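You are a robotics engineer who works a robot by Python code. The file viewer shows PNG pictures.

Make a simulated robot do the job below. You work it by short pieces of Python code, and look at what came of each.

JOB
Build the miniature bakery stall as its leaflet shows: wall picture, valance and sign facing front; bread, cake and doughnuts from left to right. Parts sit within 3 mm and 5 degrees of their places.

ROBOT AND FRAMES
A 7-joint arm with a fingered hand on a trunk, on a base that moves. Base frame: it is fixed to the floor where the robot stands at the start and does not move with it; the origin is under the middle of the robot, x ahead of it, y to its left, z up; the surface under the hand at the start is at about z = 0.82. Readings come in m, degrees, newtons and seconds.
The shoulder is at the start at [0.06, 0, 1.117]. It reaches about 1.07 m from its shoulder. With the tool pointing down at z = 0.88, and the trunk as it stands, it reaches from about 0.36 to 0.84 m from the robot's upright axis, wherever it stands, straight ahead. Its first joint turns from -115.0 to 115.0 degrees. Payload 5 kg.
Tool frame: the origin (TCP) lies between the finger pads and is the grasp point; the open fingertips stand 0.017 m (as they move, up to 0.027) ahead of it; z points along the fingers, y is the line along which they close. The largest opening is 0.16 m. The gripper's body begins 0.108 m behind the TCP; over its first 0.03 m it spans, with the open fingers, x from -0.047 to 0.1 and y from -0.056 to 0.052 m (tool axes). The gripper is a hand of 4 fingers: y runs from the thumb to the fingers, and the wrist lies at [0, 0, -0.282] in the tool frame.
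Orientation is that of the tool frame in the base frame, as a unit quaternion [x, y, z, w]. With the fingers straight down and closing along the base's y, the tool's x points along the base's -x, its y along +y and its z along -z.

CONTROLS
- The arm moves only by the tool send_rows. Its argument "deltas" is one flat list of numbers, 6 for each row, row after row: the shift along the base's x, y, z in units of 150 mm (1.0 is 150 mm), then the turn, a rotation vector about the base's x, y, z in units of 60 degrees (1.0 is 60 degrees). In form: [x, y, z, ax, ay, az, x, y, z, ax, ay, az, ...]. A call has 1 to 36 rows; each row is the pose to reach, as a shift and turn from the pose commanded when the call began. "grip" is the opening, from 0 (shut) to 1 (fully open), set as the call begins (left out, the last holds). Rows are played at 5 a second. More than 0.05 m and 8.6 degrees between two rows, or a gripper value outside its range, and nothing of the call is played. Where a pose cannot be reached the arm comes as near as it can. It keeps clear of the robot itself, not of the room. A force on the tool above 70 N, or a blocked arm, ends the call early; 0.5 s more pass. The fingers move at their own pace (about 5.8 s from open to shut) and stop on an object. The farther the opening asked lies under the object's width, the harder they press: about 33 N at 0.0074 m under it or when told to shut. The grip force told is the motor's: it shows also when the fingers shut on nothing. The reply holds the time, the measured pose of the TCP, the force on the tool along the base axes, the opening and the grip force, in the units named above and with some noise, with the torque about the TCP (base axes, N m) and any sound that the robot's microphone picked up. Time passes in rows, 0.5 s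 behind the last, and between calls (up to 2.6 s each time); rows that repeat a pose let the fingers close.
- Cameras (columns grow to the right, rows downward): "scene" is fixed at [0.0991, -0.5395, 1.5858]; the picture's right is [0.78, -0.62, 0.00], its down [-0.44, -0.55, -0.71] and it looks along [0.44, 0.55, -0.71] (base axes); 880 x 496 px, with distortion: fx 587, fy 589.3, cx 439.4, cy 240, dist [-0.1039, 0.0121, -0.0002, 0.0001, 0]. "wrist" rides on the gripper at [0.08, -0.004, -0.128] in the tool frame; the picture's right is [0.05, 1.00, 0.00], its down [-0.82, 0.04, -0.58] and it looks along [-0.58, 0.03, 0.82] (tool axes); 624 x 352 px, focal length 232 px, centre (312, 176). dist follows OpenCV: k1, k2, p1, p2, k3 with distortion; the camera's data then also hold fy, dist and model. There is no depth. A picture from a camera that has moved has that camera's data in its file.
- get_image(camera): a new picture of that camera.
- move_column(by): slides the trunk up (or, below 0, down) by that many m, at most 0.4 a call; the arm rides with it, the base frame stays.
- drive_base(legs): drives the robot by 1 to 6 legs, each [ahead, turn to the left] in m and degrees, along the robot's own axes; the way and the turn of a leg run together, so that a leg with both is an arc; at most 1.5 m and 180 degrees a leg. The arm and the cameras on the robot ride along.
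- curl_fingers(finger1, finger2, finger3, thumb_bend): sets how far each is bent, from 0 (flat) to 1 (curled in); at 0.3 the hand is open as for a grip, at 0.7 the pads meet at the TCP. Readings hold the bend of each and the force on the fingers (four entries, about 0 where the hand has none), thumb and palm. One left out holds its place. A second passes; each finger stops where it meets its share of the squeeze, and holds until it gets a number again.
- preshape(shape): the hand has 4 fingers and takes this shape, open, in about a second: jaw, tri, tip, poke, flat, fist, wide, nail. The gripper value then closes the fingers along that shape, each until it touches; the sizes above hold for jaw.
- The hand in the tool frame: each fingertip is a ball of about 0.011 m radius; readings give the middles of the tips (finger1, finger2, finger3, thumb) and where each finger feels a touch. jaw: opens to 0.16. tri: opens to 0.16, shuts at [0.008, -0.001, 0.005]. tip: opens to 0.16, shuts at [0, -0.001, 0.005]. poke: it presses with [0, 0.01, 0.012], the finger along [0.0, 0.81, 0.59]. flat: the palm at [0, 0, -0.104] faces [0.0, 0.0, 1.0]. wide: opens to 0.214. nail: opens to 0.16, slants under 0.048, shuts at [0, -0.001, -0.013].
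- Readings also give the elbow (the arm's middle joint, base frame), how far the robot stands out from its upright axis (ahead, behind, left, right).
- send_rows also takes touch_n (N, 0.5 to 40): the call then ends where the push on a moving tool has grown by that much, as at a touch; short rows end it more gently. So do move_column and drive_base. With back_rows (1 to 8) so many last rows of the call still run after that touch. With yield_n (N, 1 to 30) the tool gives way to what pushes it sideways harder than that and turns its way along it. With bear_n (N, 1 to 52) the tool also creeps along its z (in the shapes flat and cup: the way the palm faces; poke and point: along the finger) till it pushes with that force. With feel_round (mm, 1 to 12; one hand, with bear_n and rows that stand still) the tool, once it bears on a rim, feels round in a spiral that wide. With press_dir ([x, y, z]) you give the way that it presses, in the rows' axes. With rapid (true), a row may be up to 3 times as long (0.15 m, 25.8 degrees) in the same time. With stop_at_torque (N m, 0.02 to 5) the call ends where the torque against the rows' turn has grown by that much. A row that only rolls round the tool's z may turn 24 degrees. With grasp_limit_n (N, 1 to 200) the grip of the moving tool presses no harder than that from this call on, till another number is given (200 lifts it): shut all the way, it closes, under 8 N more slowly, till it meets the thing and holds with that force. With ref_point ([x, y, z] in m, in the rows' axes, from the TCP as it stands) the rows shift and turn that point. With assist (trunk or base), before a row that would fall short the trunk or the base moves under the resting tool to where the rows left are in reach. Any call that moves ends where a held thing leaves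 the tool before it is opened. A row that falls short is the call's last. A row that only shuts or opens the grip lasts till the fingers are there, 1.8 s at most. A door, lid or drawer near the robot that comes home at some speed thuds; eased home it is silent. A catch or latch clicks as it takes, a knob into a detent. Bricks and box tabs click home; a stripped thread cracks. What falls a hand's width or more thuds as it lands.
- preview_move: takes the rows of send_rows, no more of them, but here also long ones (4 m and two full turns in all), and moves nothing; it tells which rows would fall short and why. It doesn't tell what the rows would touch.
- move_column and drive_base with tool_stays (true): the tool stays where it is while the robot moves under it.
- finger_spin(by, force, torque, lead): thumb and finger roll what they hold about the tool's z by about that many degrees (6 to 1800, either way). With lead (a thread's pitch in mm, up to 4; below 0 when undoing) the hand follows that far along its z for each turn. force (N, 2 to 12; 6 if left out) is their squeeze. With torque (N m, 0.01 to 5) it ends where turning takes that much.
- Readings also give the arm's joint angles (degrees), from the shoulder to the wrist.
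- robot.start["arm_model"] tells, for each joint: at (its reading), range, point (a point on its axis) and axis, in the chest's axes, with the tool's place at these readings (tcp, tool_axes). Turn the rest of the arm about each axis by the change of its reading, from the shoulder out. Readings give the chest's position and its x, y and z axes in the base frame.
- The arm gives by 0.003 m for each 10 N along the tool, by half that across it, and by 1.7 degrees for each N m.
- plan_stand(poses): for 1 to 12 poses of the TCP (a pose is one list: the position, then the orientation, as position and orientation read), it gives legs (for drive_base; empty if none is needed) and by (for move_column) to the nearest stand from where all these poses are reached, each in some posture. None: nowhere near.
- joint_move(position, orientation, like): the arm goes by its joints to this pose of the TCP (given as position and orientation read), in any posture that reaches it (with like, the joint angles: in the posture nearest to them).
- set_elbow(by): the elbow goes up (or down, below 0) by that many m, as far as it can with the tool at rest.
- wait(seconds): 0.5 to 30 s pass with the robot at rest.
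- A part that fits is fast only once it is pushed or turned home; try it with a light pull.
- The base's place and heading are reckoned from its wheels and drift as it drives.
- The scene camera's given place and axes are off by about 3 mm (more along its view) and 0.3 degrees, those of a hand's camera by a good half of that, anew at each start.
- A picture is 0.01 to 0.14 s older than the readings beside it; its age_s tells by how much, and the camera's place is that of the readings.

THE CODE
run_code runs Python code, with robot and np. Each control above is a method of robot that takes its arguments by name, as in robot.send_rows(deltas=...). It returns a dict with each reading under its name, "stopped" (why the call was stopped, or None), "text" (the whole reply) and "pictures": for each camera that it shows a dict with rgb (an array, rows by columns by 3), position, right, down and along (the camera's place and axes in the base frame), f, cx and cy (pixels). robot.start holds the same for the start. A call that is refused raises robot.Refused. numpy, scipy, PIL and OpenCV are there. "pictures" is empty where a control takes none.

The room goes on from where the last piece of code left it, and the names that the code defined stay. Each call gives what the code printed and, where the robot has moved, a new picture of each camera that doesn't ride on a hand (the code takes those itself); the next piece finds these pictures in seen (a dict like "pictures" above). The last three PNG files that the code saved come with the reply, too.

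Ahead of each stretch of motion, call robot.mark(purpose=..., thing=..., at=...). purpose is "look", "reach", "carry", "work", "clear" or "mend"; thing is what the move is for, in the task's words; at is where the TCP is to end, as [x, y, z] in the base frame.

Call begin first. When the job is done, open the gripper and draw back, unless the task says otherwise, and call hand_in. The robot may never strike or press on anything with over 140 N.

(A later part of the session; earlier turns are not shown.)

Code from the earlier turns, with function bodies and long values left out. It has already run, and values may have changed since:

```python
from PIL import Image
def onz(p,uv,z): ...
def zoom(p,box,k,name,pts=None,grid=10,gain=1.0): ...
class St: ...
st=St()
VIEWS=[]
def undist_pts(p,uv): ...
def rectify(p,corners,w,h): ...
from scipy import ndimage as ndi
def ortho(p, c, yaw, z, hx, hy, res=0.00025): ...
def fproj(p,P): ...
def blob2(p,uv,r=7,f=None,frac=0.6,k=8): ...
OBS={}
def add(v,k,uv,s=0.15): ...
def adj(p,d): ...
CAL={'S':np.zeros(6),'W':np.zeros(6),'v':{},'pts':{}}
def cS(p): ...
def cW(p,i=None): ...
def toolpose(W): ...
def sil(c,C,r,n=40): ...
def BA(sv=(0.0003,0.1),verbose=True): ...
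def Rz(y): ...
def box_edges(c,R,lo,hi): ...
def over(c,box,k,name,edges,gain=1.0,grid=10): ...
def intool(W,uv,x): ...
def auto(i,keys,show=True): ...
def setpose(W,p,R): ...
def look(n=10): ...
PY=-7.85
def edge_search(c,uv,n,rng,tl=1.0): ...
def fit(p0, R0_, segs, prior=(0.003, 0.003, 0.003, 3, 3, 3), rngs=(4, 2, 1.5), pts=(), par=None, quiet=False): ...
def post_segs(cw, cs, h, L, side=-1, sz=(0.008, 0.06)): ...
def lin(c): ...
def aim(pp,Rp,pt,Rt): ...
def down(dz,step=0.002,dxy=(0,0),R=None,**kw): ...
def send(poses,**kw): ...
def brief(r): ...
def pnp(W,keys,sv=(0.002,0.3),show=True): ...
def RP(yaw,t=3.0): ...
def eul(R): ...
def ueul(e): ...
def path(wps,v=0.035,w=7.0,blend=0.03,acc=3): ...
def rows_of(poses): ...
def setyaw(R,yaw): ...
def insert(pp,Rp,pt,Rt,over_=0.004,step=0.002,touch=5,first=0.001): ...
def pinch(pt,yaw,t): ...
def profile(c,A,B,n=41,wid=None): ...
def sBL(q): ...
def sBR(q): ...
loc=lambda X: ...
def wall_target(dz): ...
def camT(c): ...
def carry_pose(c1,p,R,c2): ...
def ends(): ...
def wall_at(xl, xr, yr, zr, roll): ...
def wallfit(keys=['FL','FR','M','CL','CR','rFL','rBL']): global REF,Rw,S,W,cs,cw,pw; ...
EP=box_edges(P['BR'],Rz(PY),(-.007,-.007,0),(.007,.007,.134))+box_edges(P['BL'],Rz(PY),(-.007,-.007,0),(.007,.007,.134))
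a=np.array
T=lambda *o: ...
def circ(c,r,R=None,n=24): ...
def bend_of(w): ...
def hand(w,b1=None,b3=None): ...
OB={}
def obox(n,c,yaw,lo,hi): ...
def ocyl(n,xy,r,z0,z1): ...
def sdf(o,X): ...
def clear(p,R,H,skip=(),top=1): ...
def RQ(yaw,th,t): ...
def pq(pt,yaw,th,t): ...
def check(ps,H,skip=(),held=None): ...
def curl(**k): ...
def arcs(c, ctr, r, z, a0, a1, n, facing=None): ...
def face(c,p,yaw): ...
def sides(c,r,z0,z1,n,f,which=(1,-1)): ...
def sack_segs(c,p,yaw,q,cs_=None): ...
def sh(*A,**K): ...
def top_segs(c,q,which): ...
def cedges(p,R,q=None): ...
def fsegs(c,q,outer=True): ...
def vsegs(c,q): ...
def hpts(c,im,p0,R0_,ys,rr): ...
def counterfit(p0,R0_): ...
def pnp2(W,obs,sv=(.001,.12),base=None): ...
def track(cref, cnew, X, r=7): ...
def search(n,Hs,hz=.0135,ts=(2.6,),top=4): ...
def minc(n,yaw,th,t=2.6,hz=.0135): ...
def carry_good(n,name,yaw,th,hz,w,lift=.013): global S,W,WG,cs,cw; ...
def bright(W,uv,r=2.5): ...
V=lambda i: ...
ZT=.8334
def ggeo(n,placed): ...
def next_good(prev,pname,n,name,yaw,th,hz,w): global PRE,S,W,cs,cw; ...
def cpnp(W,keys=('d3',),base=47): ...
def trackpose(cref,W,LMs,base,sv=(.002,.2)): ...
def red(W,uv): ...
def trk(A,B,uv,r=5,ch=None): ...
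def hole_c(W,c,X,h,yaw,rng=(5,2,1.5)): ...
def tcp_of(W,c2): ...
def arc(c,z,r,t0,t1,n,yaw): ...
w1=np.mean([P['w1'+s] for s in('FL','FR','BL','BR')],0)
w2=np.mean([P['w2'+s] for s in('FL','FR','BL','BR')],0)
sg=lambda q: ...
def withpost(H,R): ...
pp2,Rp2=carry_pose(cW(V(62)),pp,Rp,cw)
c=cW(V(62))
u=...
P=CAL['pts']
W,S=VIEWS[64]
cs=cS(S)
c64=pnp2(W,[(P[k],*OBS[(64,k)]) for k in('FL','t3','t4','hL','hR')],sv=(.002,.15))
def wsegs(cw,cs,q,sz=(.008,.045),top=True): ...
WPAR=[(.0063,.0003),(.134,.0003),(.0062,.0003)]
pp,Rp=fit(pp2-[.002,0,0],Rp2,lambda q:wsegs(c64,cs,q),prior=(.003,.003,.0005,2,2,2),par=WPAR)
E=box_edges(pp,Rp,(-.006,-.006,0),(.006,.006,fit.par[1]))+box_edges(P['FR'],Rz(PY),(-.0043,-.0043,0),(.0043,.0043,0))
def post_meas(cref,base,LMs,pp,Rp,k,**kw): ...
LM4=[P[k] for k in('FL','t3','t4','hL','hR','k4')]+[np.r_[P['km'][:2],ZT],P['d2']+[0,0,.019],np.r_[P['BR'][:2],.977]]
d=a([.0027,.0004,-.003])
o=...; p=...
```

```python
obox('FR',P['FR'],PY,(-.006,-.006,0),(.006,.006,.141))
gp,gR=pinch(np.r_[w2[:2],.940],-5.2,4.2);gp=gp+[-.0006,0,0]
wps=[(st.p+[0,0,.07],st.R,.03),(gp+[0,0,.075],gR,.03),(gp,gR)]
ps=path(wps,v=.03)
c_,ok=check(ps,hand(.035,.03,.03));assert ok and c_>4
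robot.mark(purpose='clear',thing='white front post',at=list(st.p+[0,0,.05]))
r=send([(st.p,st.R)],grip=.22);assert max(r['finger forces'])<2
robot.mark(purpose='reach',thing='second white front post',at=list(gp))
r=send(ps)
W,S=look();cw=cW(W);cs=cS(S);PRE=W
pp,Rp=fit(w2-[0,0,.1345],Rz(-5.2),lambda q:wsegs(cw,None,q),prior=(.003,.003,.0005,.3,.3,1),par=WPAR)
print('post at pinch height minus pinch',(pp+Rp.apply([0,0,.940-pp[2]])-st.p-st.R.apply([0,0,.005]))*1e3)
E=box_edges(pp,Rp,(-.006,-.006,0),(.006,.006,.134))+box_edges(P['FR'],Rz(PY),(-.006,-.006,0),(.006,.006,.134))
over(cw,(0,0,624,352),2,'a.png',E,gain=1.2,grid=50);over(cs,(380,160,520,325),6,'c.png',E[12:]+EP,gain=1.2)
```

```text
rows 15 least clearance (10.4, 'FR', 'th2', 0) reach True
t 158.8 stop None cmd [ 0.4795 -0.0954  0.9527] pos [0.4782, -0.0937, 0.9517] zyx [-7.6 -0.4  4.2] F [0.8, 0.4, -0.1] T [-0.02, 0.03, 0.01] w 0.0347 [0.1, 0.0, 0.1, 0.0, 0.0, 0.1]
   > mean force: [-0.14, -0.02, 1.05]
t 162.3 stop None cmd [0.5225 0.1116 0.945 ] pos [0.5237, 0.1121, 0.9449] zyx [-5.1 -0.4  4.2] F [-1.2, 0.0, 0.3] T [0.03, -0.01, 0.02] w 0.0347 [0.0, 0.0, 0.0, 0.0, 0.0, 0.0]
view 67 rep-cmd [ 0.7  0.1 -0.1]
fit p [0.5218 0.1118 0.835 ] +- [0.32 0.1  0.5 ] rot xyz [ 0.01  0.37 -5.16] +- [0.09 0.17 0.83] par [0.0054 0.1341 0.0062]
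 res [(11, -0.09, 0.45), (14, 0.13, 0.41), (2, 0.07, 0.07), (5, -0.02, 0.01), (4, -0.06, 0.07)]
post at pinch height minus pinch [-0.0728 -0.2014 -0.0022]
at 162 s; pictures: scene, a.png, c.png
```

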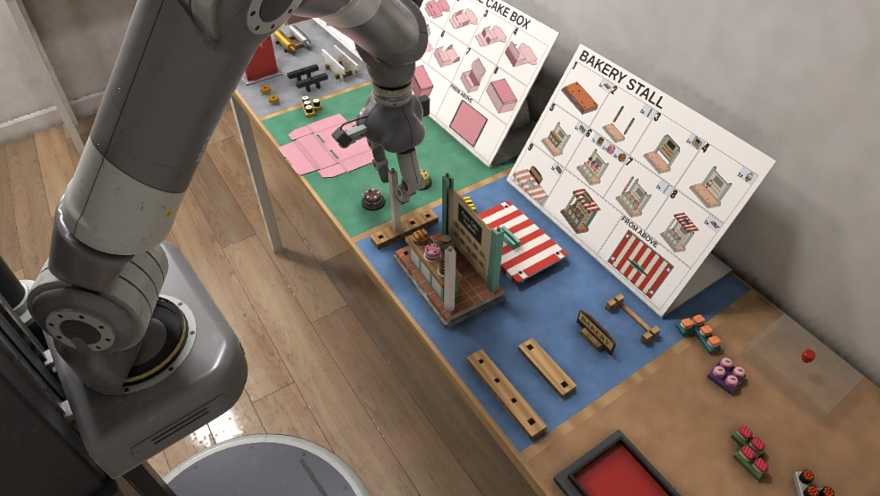

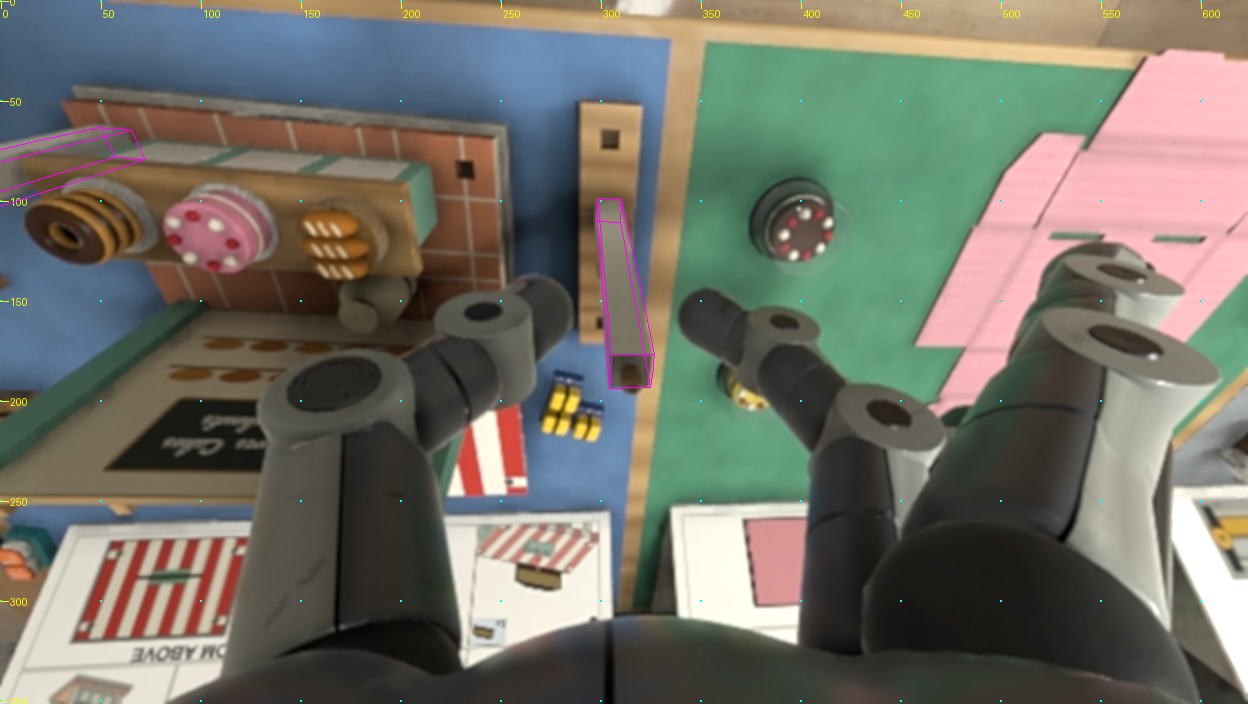

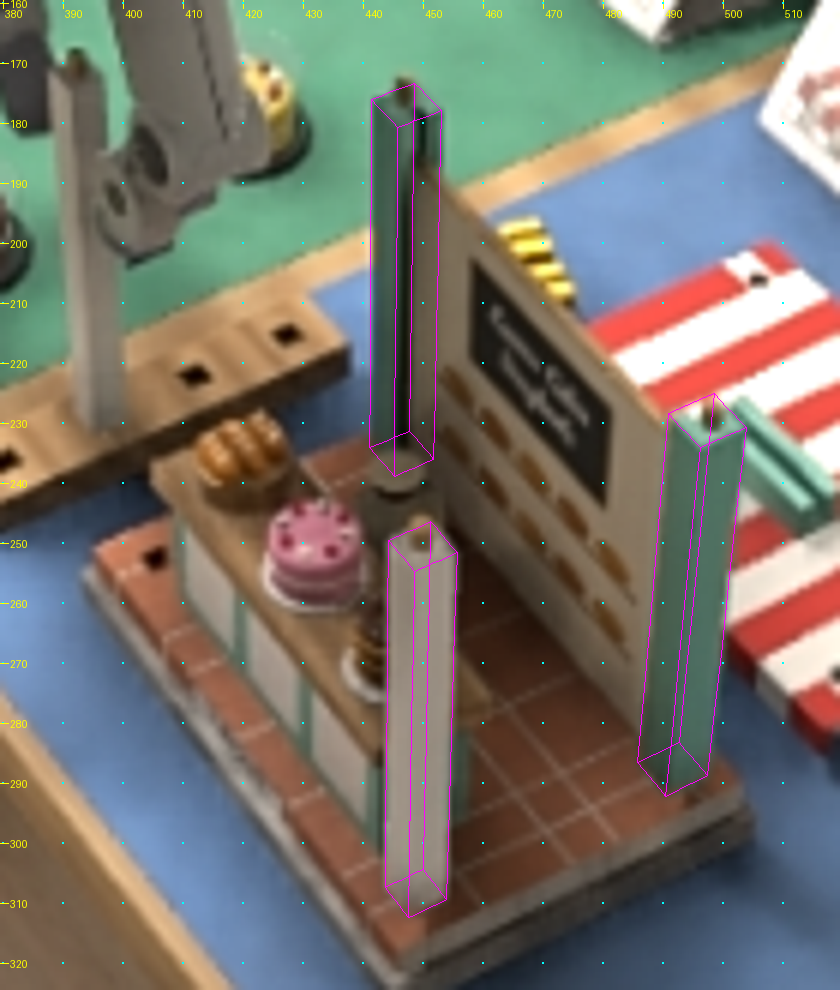

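```python
OB.pop('w2')
hp,hR=pinch(np.r_[P['FL'][:2],.940+.0067+.013],PY,4.2);hp=hp+[.0022,.0006,0]
wps=[(st.p+[0,0,.036],st.R,.018),(hp+[0,.004,.016],hR,.014),(hp,hR)]
ps=path(wps,v=.022);H=withpost(hand(.010,.2,.2),st.R)
c_,ok=check(ps,H,skip=('rack','plate','table'));assert ok and c_>3
r=send([(st.p,st.R)],grip=0.0,grasp_limit_n=20)
assert r['finger forces'][1]>10 and abs(r['gripper_width']-.01)<.004
WG,_=look()
robot.mark(purpose='carry',thing='second white front post',at=list(hp-[0,0,.013]))
r=send(ps+[ps[-1]])
W,S=look();cs=cS(S);cw=cW(W)
pp2,Rp2=carry_pose(cW(PRE),pp,Rp,cw)
E=box_edges(pp2,Rp2,(-.006,-.006,0),(.006,.006,.1335))+box_edges(P['FL'],Rz(PY),(-.0043,-.0043,0),(.0043,.0043,0))
over(cw,(0,0,624,352),2,'a.png',E,gain=1.2,grid=50)
Image.fromarray(np.hstack([zoom(PRE,(280,75,345,205),7,None,gain=1.4),zoom(WG,(280,75,345,205),7,None,gain=1.4),zoom(W,(280,75,345,205),7,None,gain=1.4)])).save('b.png')
over(cs,(365,165,445,275),8,'c.png',E,gain=1.2)
```

```text
rows 8 least clearance (3.9, 'counter', 'post', 7) reach True
t 164.2 stop None cmd [0.5225 0.1116 0.945 ] pos [0.5237, 0.1122, 0.9449] zyx [-5.1 -0.4  4.2] F [-0.8, 0.9, -0.2] T [0.0, 0.0, -0.01] w 0.0082 [0.1, 19.0, 0.0, 0.0, 18.8, 0.0]
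   > mean force: [0.33, 0.11, -0.02]
   > touch: [-, [0.0002, 0.0039, 0.0049], -, [-0.0003, -0.008, 0.0041]]
view 68 rep-cmd [ 0.6  0.1 -0.1]
t 166.3 stop None cmd [0.4995 0.0471 0.9647] pos [0.5006, 0.0479, 0.9633] zyx [-7.9 -0.4  4.5] F [-0.3, 0.0, -0.6] T [0.04, 0.03, -0.01] w 0.0082 [0.0, 18.8, 0.1, 0.1, 18.9, 0.1]
   > touch: [-, [0.0003, 0.004, 0.0047], -, [0.0001, -0.0075, 0.0042]]
view 69 rep-cmd [-0.2 -1.  -2. ]
at 166 s; pictures: scene, a.png, b.png, c.png
```

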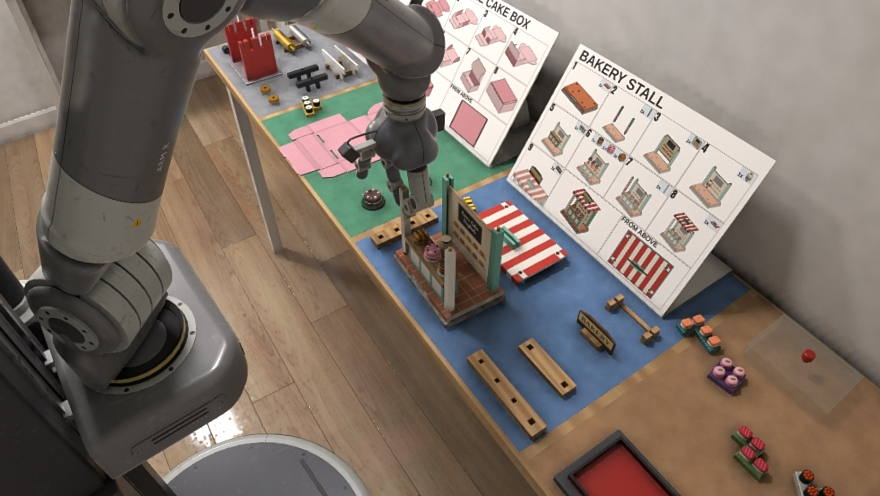

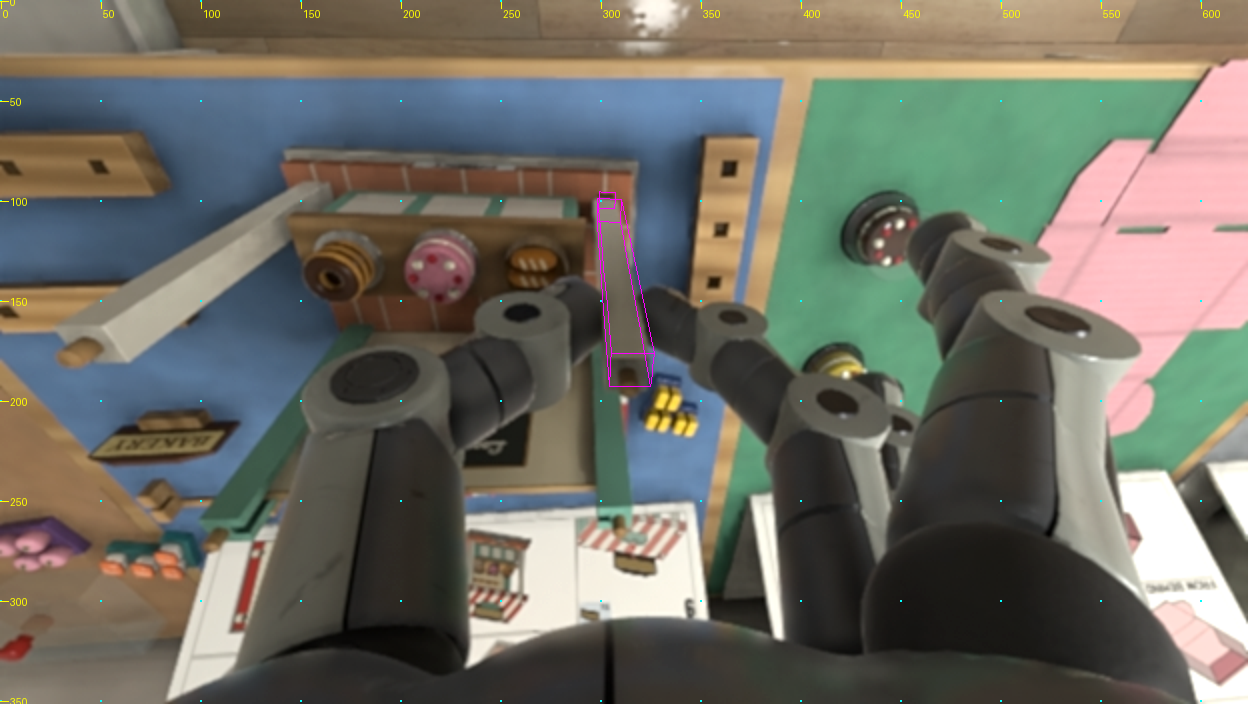

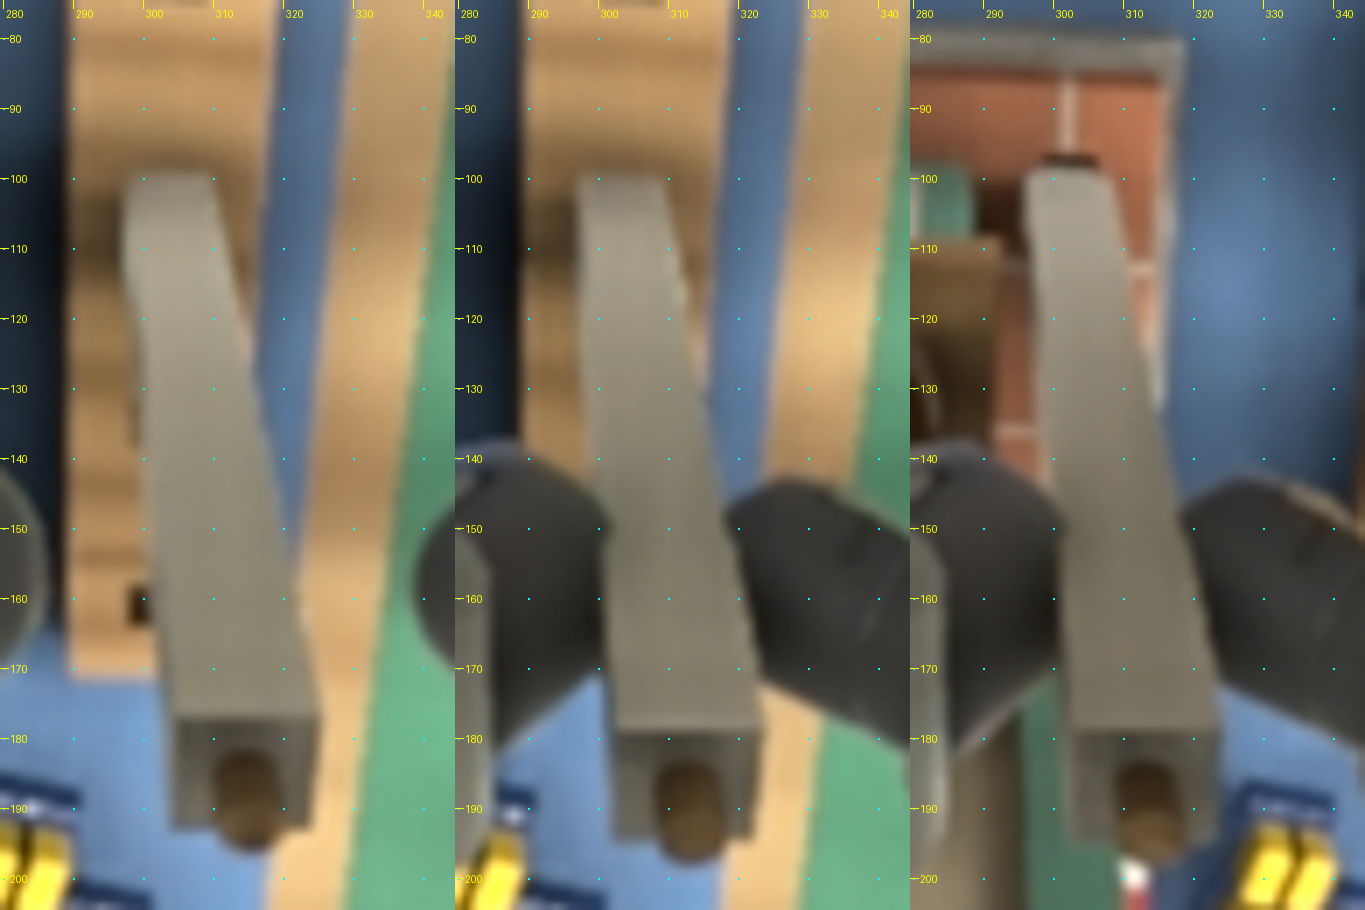

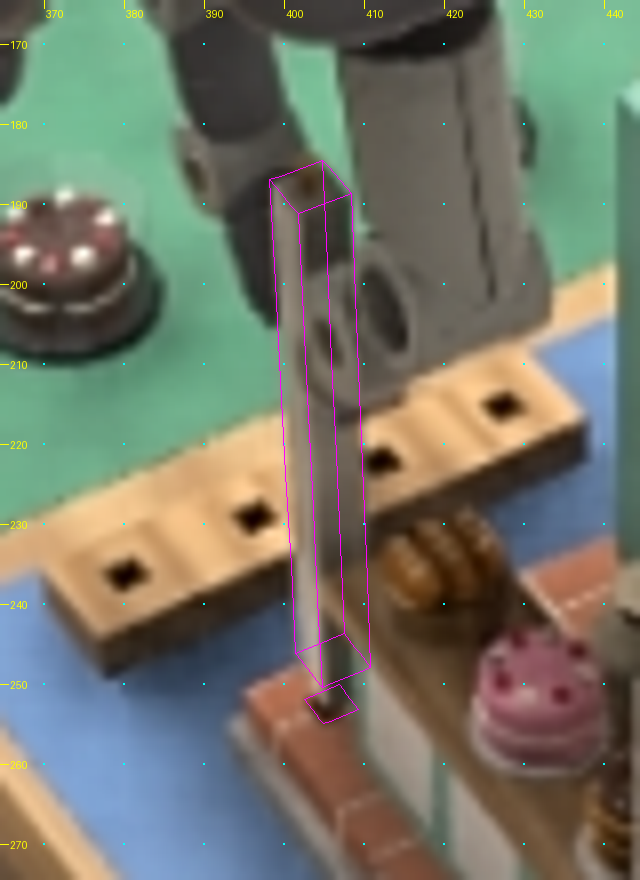

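```python
W,S=VIEWS[69];cs=cS(S)
c62=cW(V(62),62);c64b=cW(V(64),64);cn=cW(W)
pl=lambda x,y:P['FL']+Rz(PY).apply([x,y,0])
ob=[track(c62,cn,X,5) for X in(pl(-.014,.012),pl(-.015,0),pl(-.015,-.029),pl(-.015,-.058),pl(-.015,-.087),P['d2']+[0,0,.019])]
ob+=[track(c64b,cn,X,6) for X in(np.r_[P['km'][:2],ZT],np.r_[P['dm'][:2],ZT]+[0,.002,0],pl(-.015,-.116),pl(-.014,-.156),P['d2']+[0,0,.019])]
c69=pnp2(W,ob,sv=(.002,.2));print((tcp_of(W,c69)[0]-st.p)*1e3)
def wsegs2(cw,cs,q):
    h=q[2];return wsegs(cw,None,q)+[(cs,(-h,h,.002),(-h,h,.025),8),(cs,(-h,h,.06),(-h,h,.125),8),(cs,(h,-h,.04),(h,-h,.07),6)]
pp,Rp=fit(pp2-[0,0,.001],Rp2,lambda q:wsegs2(c69,cs,q),prior=(.003,.003,.001,2,2,2),par=WPAR,rngs=(3,2,1.5))
print((pp+Rp.apply([0,0,-.009])-P['FL'])*1e3)
E=box_edges(pp,Rp,(-.006,-.006,0),(.006,.006,fit.par[1]))+box_edges(P['FL'],Rz(PY),(-.0042,-.0042,0),(.0042,.0042,0))
Image.fromarray(np.hstack([over(cs,(385,175,425,265),10,None,E,gain=1.4),over(c69,(280,75,340,200),8,None,E,gain=1.4).resize((432,900))])).save('a.png')
Image.fromarray(np.hstack([zoom(V(i),(282,75,322,115),10,None,gain=1.5) for i in(64,65,66,69)])).save('b.png')
```

```text
pnp [-0.01 -0.85  0.27] [-0.13 -0.28 -0.15] res [0.76 0.61 0.34 1.13 2.52 0.7  0.11 0.09 8.53 0.04 1.05]
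[-0.7604  0.8634 -0.8436]
fit p [0.4991 0.0471 0.8534] +- [0.34 0.15 0.65] rot xyz [ 0.19  0.48 -6.51] +- [0.12 0.28 1.3 ] par [0.0061 0.1342 0.0059]
 res [(14, 0.01, 0.51), (11, 0.22, 0.74), (2, 1.31, 0.15), (5, -0.04, 0.09), (4, -0.04, 0.06), (8, -0.16, 0.11), (6, 0.14, 0.22), (4, -0.05, 0.19)]
[1.6812 0.3181 2.1665]
at 166 s; pictures: a.png, b.png
```

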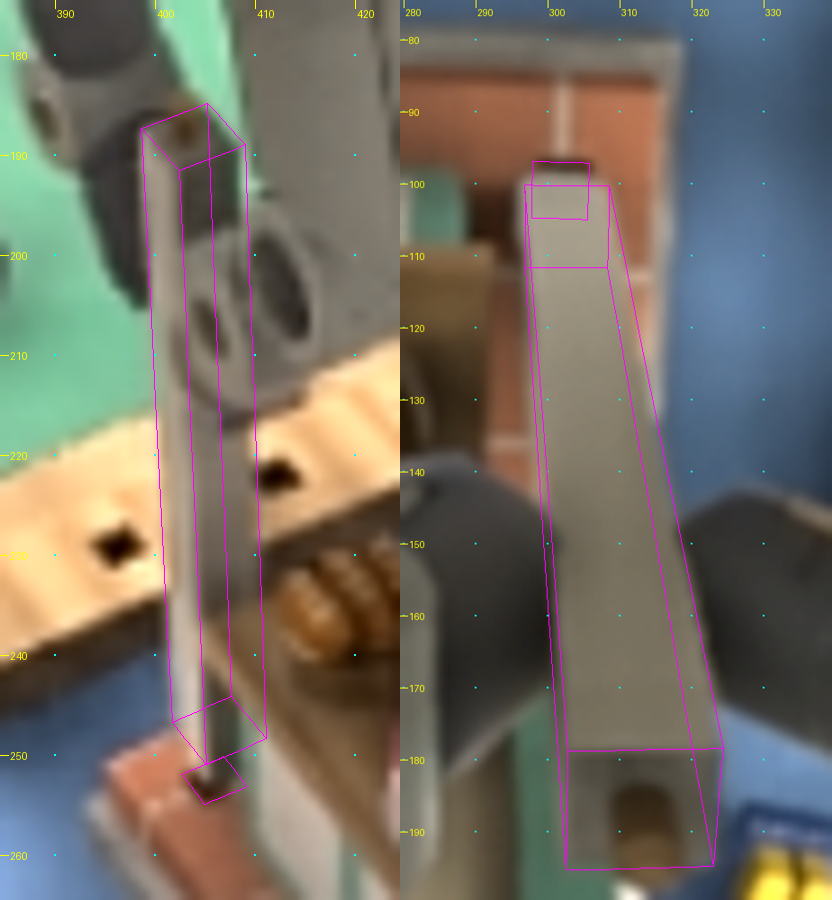

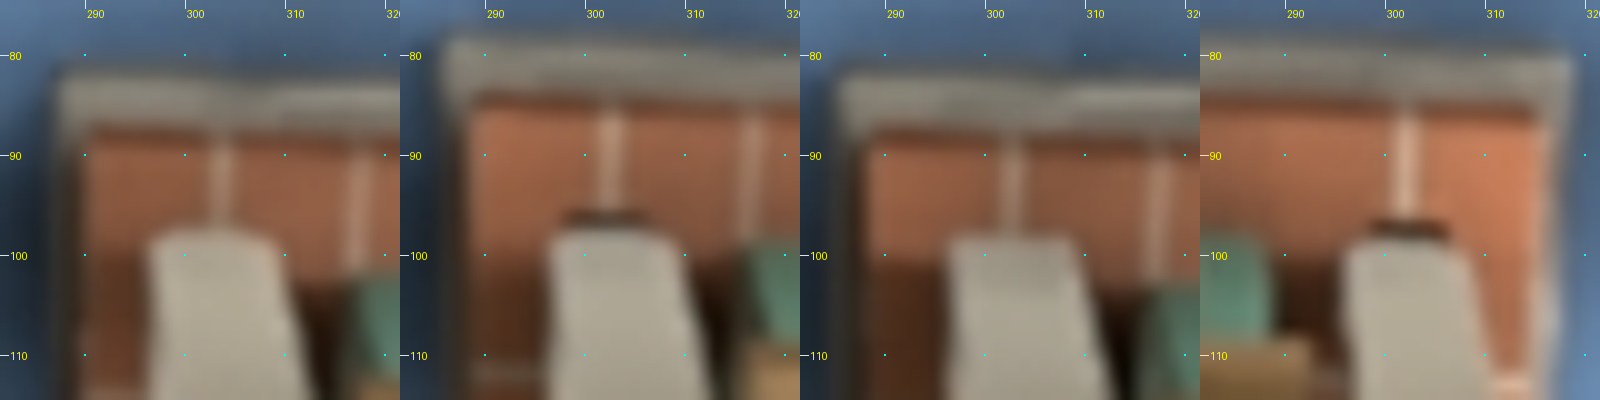

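```python
def prof(W,v0,v1,u0,u1,f):
    u=np.arange(u0,u1,.1);I=f(W['f32']);return u,np.mean([ndi.map_coordinates(I,[0*u+v,u],order=3) for v in np.arange(v0,v1+.01,.25)],0)
def halfedges(u,y):
    g=ndi.gaussian_filter1d(y,5,order=1);return u[g.argmax()],u[g.argmin()]
for i,vh,vp in((65,96.4,98.2),(66,None,98.2),(69,97.3,99.3)):
    W=V(i)
    e=[halfedges(*prof(W,vp+d,vp+d+1,292,313,lambda I:I[...,2])) for d in(1.5,4)]
    s=''
    if vh:
        h=halfedges(*prof(W,vh-.3,vh+.3,294,311,lambda I:-I[...,0]));s=(np.round(h,2),np.mean(h))
    u,y=prof(W,90,94,298,307,lambda I:I[...,2]);y=np.maximum(y-(y.max()+y.min())/2,0)
    print(i,'post',np.round(e,2),np.round(np.mean(e,1),2),'hole',s,'line',(u*y).sum()/y.sum())
```

```text
65 post [[296.5 309.5]
 [296.7 310.1]] [303.  303.4] hole (array([297.8, 306.2]), np.float64(302.0000000000018)) line 302.4607082685713
66 post [[296.5 309.2]
 [296.6 309.9]] [302.85 303.25] hole  line 302.7724997020034
69 post [[295.9 308.7]
 [295.9 309.3]] [302.3 302.6] hole (array([298.6, 306.3]), np.float64(302.4500000000019)) line 302.07890458712683
at 166 s; pictures: none, as the robot has not moved
```

```python
LM5=[pl(-.014,.012),pl(-.015,0),pl(-.015,-.029),pl(-.015,-.087),pl(-.014,-.156),P['d2']+[0,0,.019],np.r_[P['km'][:2],ZT],np.r_[w1[:2],.8338],np.r_[w2[:2],.8338],np.r_[P['FR'][:2],.978],np.r_[P['BL'][:2],.977]]
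pegL=P['FL']+[.0012,-.0003,.0022]
def mL():
    W,S=look();cw=trackpose(c69,W,LM5,None);o=carry_pose(c69,pegL,Rp,cw)[0]-P['FL'];print(o*1e3);return o
p=st.p.copy();r=send([(p+[-.0012,.0003,-.0006],st.R)])
o=mL()
if np.linalg.norm(o[:2])<.001:
    p=st.p.copy();t_=p[:2]-o[:2]*.8
    r=send([(np.r_[t_,z],st.R) for z in np.r_[p[2]-.0005,np.arange(p[2]-.003,.947,-.003)]],touch_n=4)
    o=mL()
zoom(VIEWS[-1][1],(375,175,435,270),9,'a.png',gain=1.3)
```

```text
t 166.8 stop None cmd [0.4983 0.0474 0.9641] pos [0.4994, 0.0483, 0.9617] zyx [-7.9 -0.4  4.5] F [-0.2, -0.9, 0.3] T [-0.02, 0.0, -0.02] w 0.0082 [0.0, 18.8, 0.0, 0.0, 18.9, 0.1]
   > touch: [-, [-0.0002, 0.0041, 0.0048], -, [-0.0006, -0.0073, 0.0039]]
view 70 rep-cmd [ 0.8 -0.1 -1.7]
pnp [ 0.53 -0.09  0.38] [-0.1  -0.21 -0.15] res [0.33 0.11 0.1  3.19 0.07 0.47 0.04 0.04 0.1  0.08 0.16]
tcp-cmd [ 0.02  1.14 -0.41]
[0.8284 0.1522 2.0309]
t 168.8 stop stopped in row 6: the force on the tool changed by as much as was aske cmd [0.4977 0.0473 0.9512] pos [0.4967, 0.0486, 0.9508] zyx [-7.9 -0.4  4.5] F [0.1, 0.2, 1.6] T [0.04, 0.03, 0.0] w 0.0082 [0.0, 19.5, 0.0, 0.1, 19.5, 0.0]
   > touch: [-, [0.0008, 0.0034, 0.0048], -, [0.0004, -0.0085, 0.0037]]
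view 71 rep-cmd [0.6 0.6 0.6]
pnp [ 0.83 -0.04 -0.69] [-0.1  -0.21 -0.13] res [0.9  0.32 0.11 0.21 0.39 1.17 0.11 0.07 0.12 0.07 0.18]
tcp-cmd [-0.54  1.43  0.5 ]
[-0.39    0.303  -9.9372]
at 169 s; pictures: scene, a.png
```

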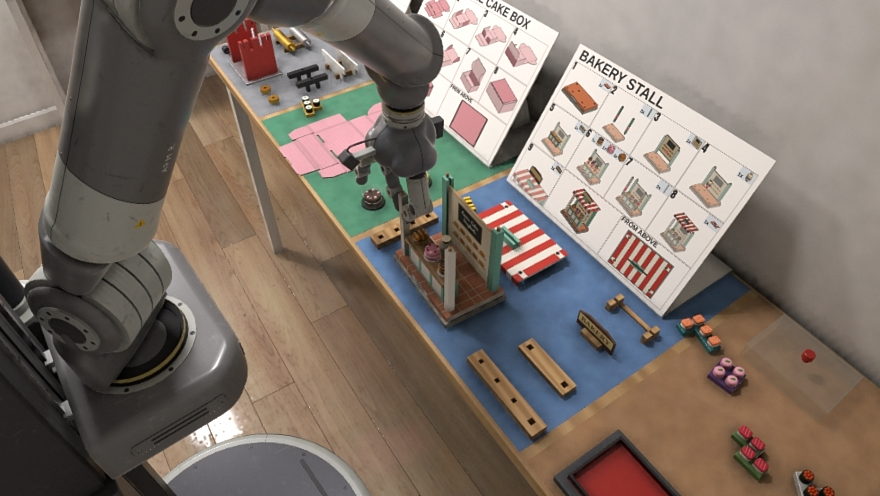

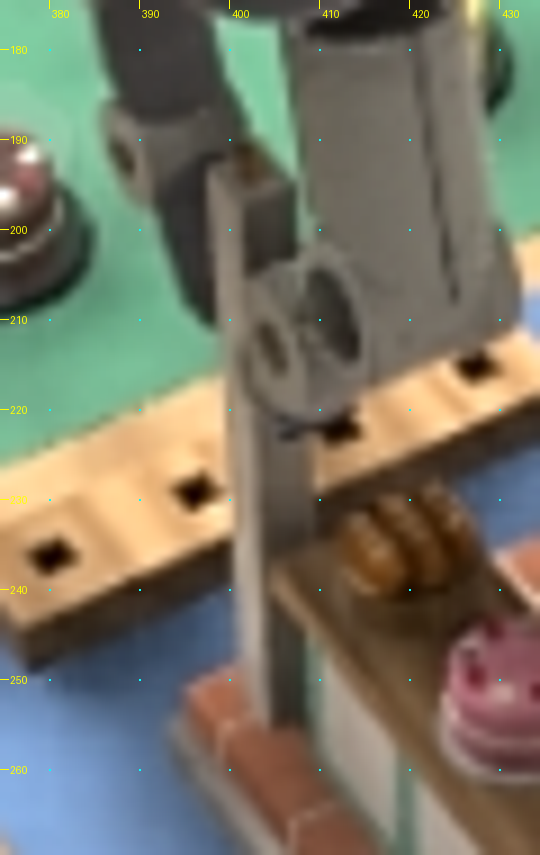

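```python
obox('FL',P['FL'],PY,(-.006,-.006,0),(.006,.006,.141))
RC=np.mean([P[k] for k in('rFL','rFR','rBL','rBR')],0);print(RC,{k:P[k] for k in('rFL','rFR','rBL','rBR')})
for i in range(len(VIEWS)):
    c=cW(V(i));uv=fproj(c,RC+[0,0,.02])[0];d=np.dot(RC-c['position'],c['along'])
    if 0<uv[0]<624 and 0<uv[1]<352 and d>0:print(i,np.round(uv),round(d,2),end=' | ')
S=VIEWS[-1][1]
zoom(S,(465,190,580,290),10,'a.png',gain=1.1)
def crop(i,X,hw,hh,k,E=(),gain=1.3):
    c=cW(V(i),i if i in CAL['v'] else None);u=np.round(fproj(c,X)[0]).astype(int);return over(c,(u[0]-hw,u[1]-hh,u[0]+hw,u[1]+hh),k,None,E,gain=gain)
Image.fromarray(np.vstack([np.hstack([crop(i,RC+[0,0,.02],70,50,4) for i in r_]) for r_ in((0,1,2),(3,14,16),(20,22,25))])).save('b.png')
```

```text
[ 0.6714 -0.0421  0.8403] {'rFL': array([0.6363, 0.0334, 0.84  ]), 'rFR': array([ 0.6234, -0.11  ,  0.84  ]), 'rBL': array([0.7199, 0.0272, 0.8405]), 'rBR': array([ 0.7061, -0.1191,  0.8406])}
0 [463. 172.] 0.52 | 1 [383. 177.] 0.43 | 2 [275. 170.] 0.37 | 3 [205. 159.] 0.33 | 4 [187. 186.] 0.29 | 5 [257. 180.] 0.31 | 6 [254. 185.] 0.31 | 7 [252. 191.] 0.3 | 8 [251. 193.] 0.29 | 9 [252. 190.] 0.3 | 10 [251. 196.] 0.29 | 11 [188. 212.] 0.3 | 14 [271. 251.] 0.4 | 15 [267. 296.] 0.34 | 16 [365.  77.] 0.34 | 17 [366.  78.] 0.34 | 18 [367.  78.] 0.34 | 19 [367.  77.] 0.34 | 20 [366.  77.] 0.34 | 21 [366.  77.] 0.34 | 22 [369.  80.] 0.33 | 23 [373.  59.] 0.32 | 24 [375.  58.] 0.31 | 25 [419. 106.] 0.22 | 26 [457. 213.] 0.41 | 27 [457. 213.] 0.41 | 28 [460. 237.] 0.4 | 29 [462. 242.] 0.39 | 30 [270. 197.] 0.28 | 31 [271. 211.] 0.28 | 32 [523. 256.] 0.27 | 33 [523. 256.] 0.27 | 34 [310. 260.] 0.31 | 35 [310. 260.] 0.31 | 36 [310. 260.] 0.31 | 37 [313. 261.] 0.3 | 38 [314. 270.] 0.29 | 39 [291. 241.] 0.46 | 40 [290. 263.] 0.44 |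 41 [290. 263.] 0.44 | 42 [149. 146.] 0.25 | 43 [145. 155.] 0.24 | 44 [145. 155.] 0.24 | 45 [247. 263.] 0.37 | 46 [247. 263.] 0.37 | 47 [175. 163.] 0.27 | 48 [173. 169.] 0.27 | 49 [174. 169.] 0.27 | 50 [173. 170.] 0.27 | 51 [166. 171.] 0.26 | 52 [166. 171.] 0.26 | 53 [286. 268.] 0.4 | 54 [285. 268.] 0.4 | 55 [285. 268.] 0.4 | 56 [285. 268.] 0.4 | 57 [221. 180.] 0.32 | 58 [220. 189.] 0.31 | 59 [219. 192.] 0.31 | 60 [219. 192.] 0.31 | 61 [219. 192.] 0.31 | 62 [198. 249.] 0.34 | 63 [198. 249.] 0.34 | 64 [352. 229.] 0.37 | 65 [352. 229.] 0.36 | 66 [354. 235.] 0.35 | 67 [193. 233.] 0.32 | 68 [193. 233.] 0.32 | 69 [255. 231.] 0.35 | 70 [255. 232.] 0.35 | 71 [254. 239.] 0.34 |
at 169 s; pictures: a.png, b.png
```

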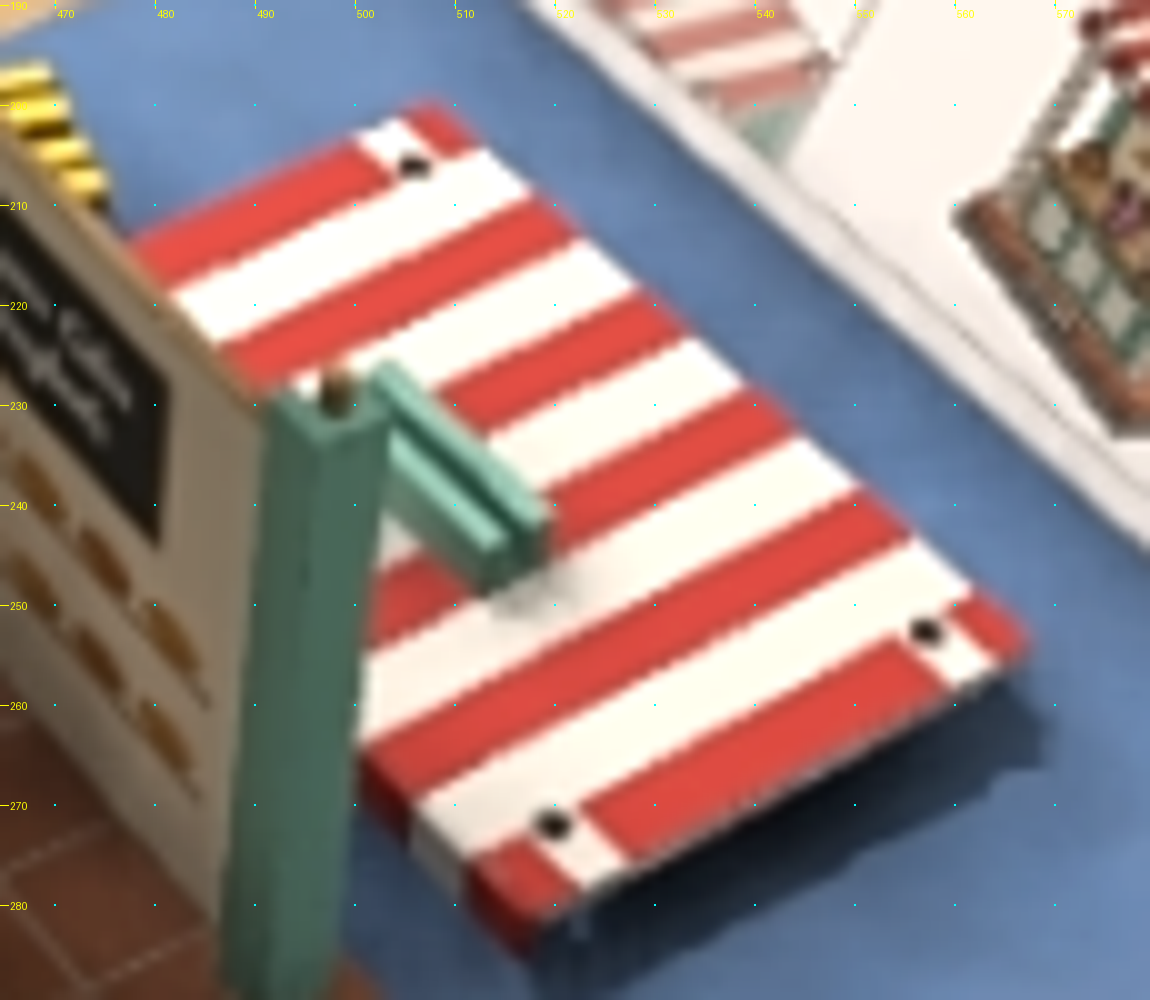

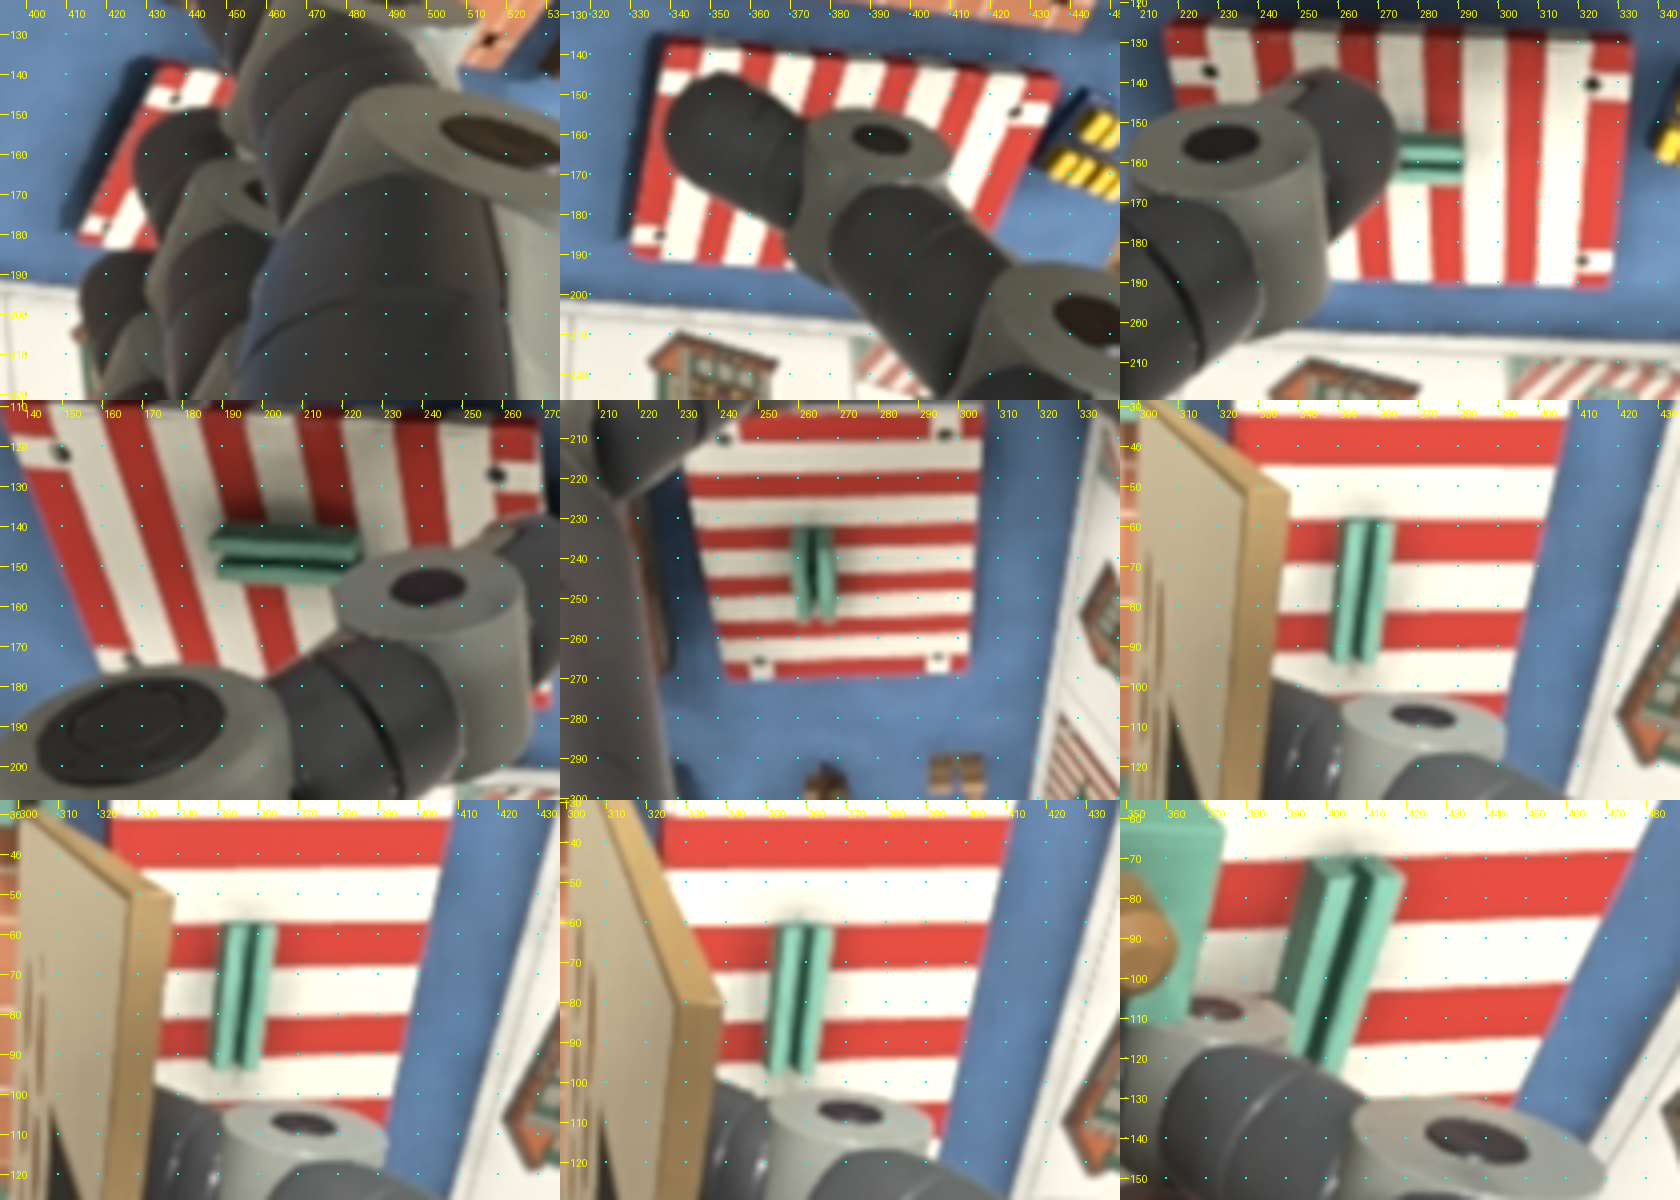

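```python
cs=cS(S);c3=cW(V(3),3);c16=cW(V(16),16);c2_=cW(V(2),2);c14=cW(V(14));c25=cW(V(25))
RYW=-5.25
rl=lambda X:Rz(RYW).inv().apply(X-RC)*1e3
for nm,o in [('FR',[(cs,(512.6,244.6)),(c3,(186.8,144.2)),(c16,(350.3,93.8))]),('BR',[(cs,(519.7,241.2)),(c3,(188.8,152.3)),(c16,(359.6,93.6))]),('BL',[(cs,(503.3,225.6)),(c16,(364.2,58.5)),(c2_,(290.5,167.3)),(c25,(418.5,74))])]:
    X,e=T(*o);print(nm,X,rl(X),e)
for nm,uv in[('BL',(508,199.2)),('BR',(568,253)),('FR',(518,281.3))]:print(nm,rl(onz(cs,a(uv,float),RC[2])[0]))
def roof_edges(p,R,q):
    x0,x1,hy,hx0,hx1,hl,hh=q[:7];xm=(hx0+hx1)/2
    E=box_edges(p,R,(x0,-hy,-.003),(x1,hy,0))+box_edges(p,R,(hx0,-hl,0),(hx1,hl,hh))+box_edges(p,R,(xm-.002,-hl,hh),(xm+.002,hl,hh))
    for x,y in HO:E+=circ(p+R.apply([x,y,0]),.0032,R,10)
    return E
HO=[(-.042,.072),(-.042,-.072),(.042,.0735),(.042,-.0735)]
print([rl(P[k]) for k in('rFL','rFR','rBL','rBR')])
def rsegs(q):
    x0,x1,hy,hx0,hx1,hl,hh=q;o=[]
    o+=[(cs,(x1,-hy*.95,0),(x1,hy*.95,0),22),(cs,(0,hy,0),(.03,hy,0),8),(cs,(-.03,-hy,0),(.03,-hy,0),8)]
    o+=[(c2_,(x1,0,0),(x1,hy*.95,0),12),(c2_,(-.03,hy,0),(.03,hy,0),8),(c16,(x1,-.04,0),(x1,.06,0),12),(c14,(x0,-.07,0),(x0,.06,0),12),(c14,(x1,-.07,0),(x1,.06,0),12),(c3,(-.03,-hy,0),(.03,-hy,0),8)]
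    o+=[(cs,(hx1,-hl*.9,hh),(hx1,hl*.9,hh),10),(cs,(hx0,-hl*.9,hh),(hx0,0,hh),6),(cs,(hx0,-hl*.9,0),(hx0,0,0),6),(c16,(hx1,-hl*.9,hh),(hx1,hl*.9,hh),10),(c3,(hx1,-hl*.9,hh),(hx1,hl*.4,hh),8),(c3,(hx0,-hl*.9,hh),(hx0,hl*.9,hh),8),
        (c16,(hx0+.001,-hl,hh),(hx1-.001,-hl,hh),4),(c3,(hx0+.001,-hl,hh),(hx1-.001,-hl,hh),4),(c2_,(hx0+.001,hl,hh),(hx1-.001,hl,hh),4)]
    return o
pr,Rr_=fit(RC,Rz(RYW),rsegs,prior=(1e-5,1e-5,1e-5,.05,.3,.1),par=[(-.06,.003),(.056,.003),(.085,.003),(-.016,.003),(-.001,.003),(.024,.003),(.016,.003)],rngs=(2.5,1.5,1.2));QR=fit.par.copy()
E=roof_edges(pr,Rr_,QR)
over(cs,(465,190,580,290),10,'a.png',E,gain=1.1)
Image.fromarray(np.vstack([np.hstack([crop(i,RC+[0,0,.02],70,50,4,E) for i in r_]) for r_ in((2,3,14),(16,25,57))])).save('b.png')
```

```text
FR [ 0.6508 -0.0633  0.8533] [-18.5696 -22.9727  12.9864] [array([ 0.73, -0.46]), array([ 0.34, -0.41]), array([-0.64, -0.  ])]
BR [ 0.6649 -0.0651  0.8531] [ -4.3797 -23.4924  12.8589] [array([ 0.1 , -0.01]), array([0.6 , 0.62]), array([-0.73,  0.36])]
BL [ 0.6698 -0.0181  0.8534] [-3.8266 23.7851 13.1767] [array([ 0.33, -0.19]), array([-0.26,  0.6 ]), array([ 0.88, -1.71]), array([2.67, 1.  ])]
BL [57.5661 87.2486  0.    ]
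BR [ 57.7446 -84.2452   0.    ]
FR [-57.5706 -86.5689   0.    ]
[array([-41.8756,  72.0103,  -0.2925]), array([-41.6376, -71.9643,  -0.2602]), array([41.9384, 73.4403,  0.2525]), array([ 41.5748, -73.4864,   0.3002])]
fit p [ 0.6714 -0.0421  0.8403] +- [0.01 0.01 0.01] rot xyz [ 0.06  0.44 -5.28] +- [0.08 0.27 0.08] par [-0.0588  0.0568  0.0865 -0.014  -0.003   0.0241  0.0127]
 res [(22, 0.12, 0.19), (8, -0.12, 0.02), (6, -0.95, 0.11), (12, -0.03, 0.23), (8, 0.12, 0.08), (12, -0.11, 0.2), (12, -0.0, 0.12), (12, -0.05, 0.16), (8, 0.26, 0.07), (9, 0.0, 0.15), (6, 0.13, 0.02), 0, (10, 0.06, 0.21), (7, -0.14, 0.29), (8, -0.09, 0.14), (4, 0.16, 0.36), (3, 0.12, 0.47), (4, 0.05, 0.04)]
at 169 s; pictures: a.png, b.png
```

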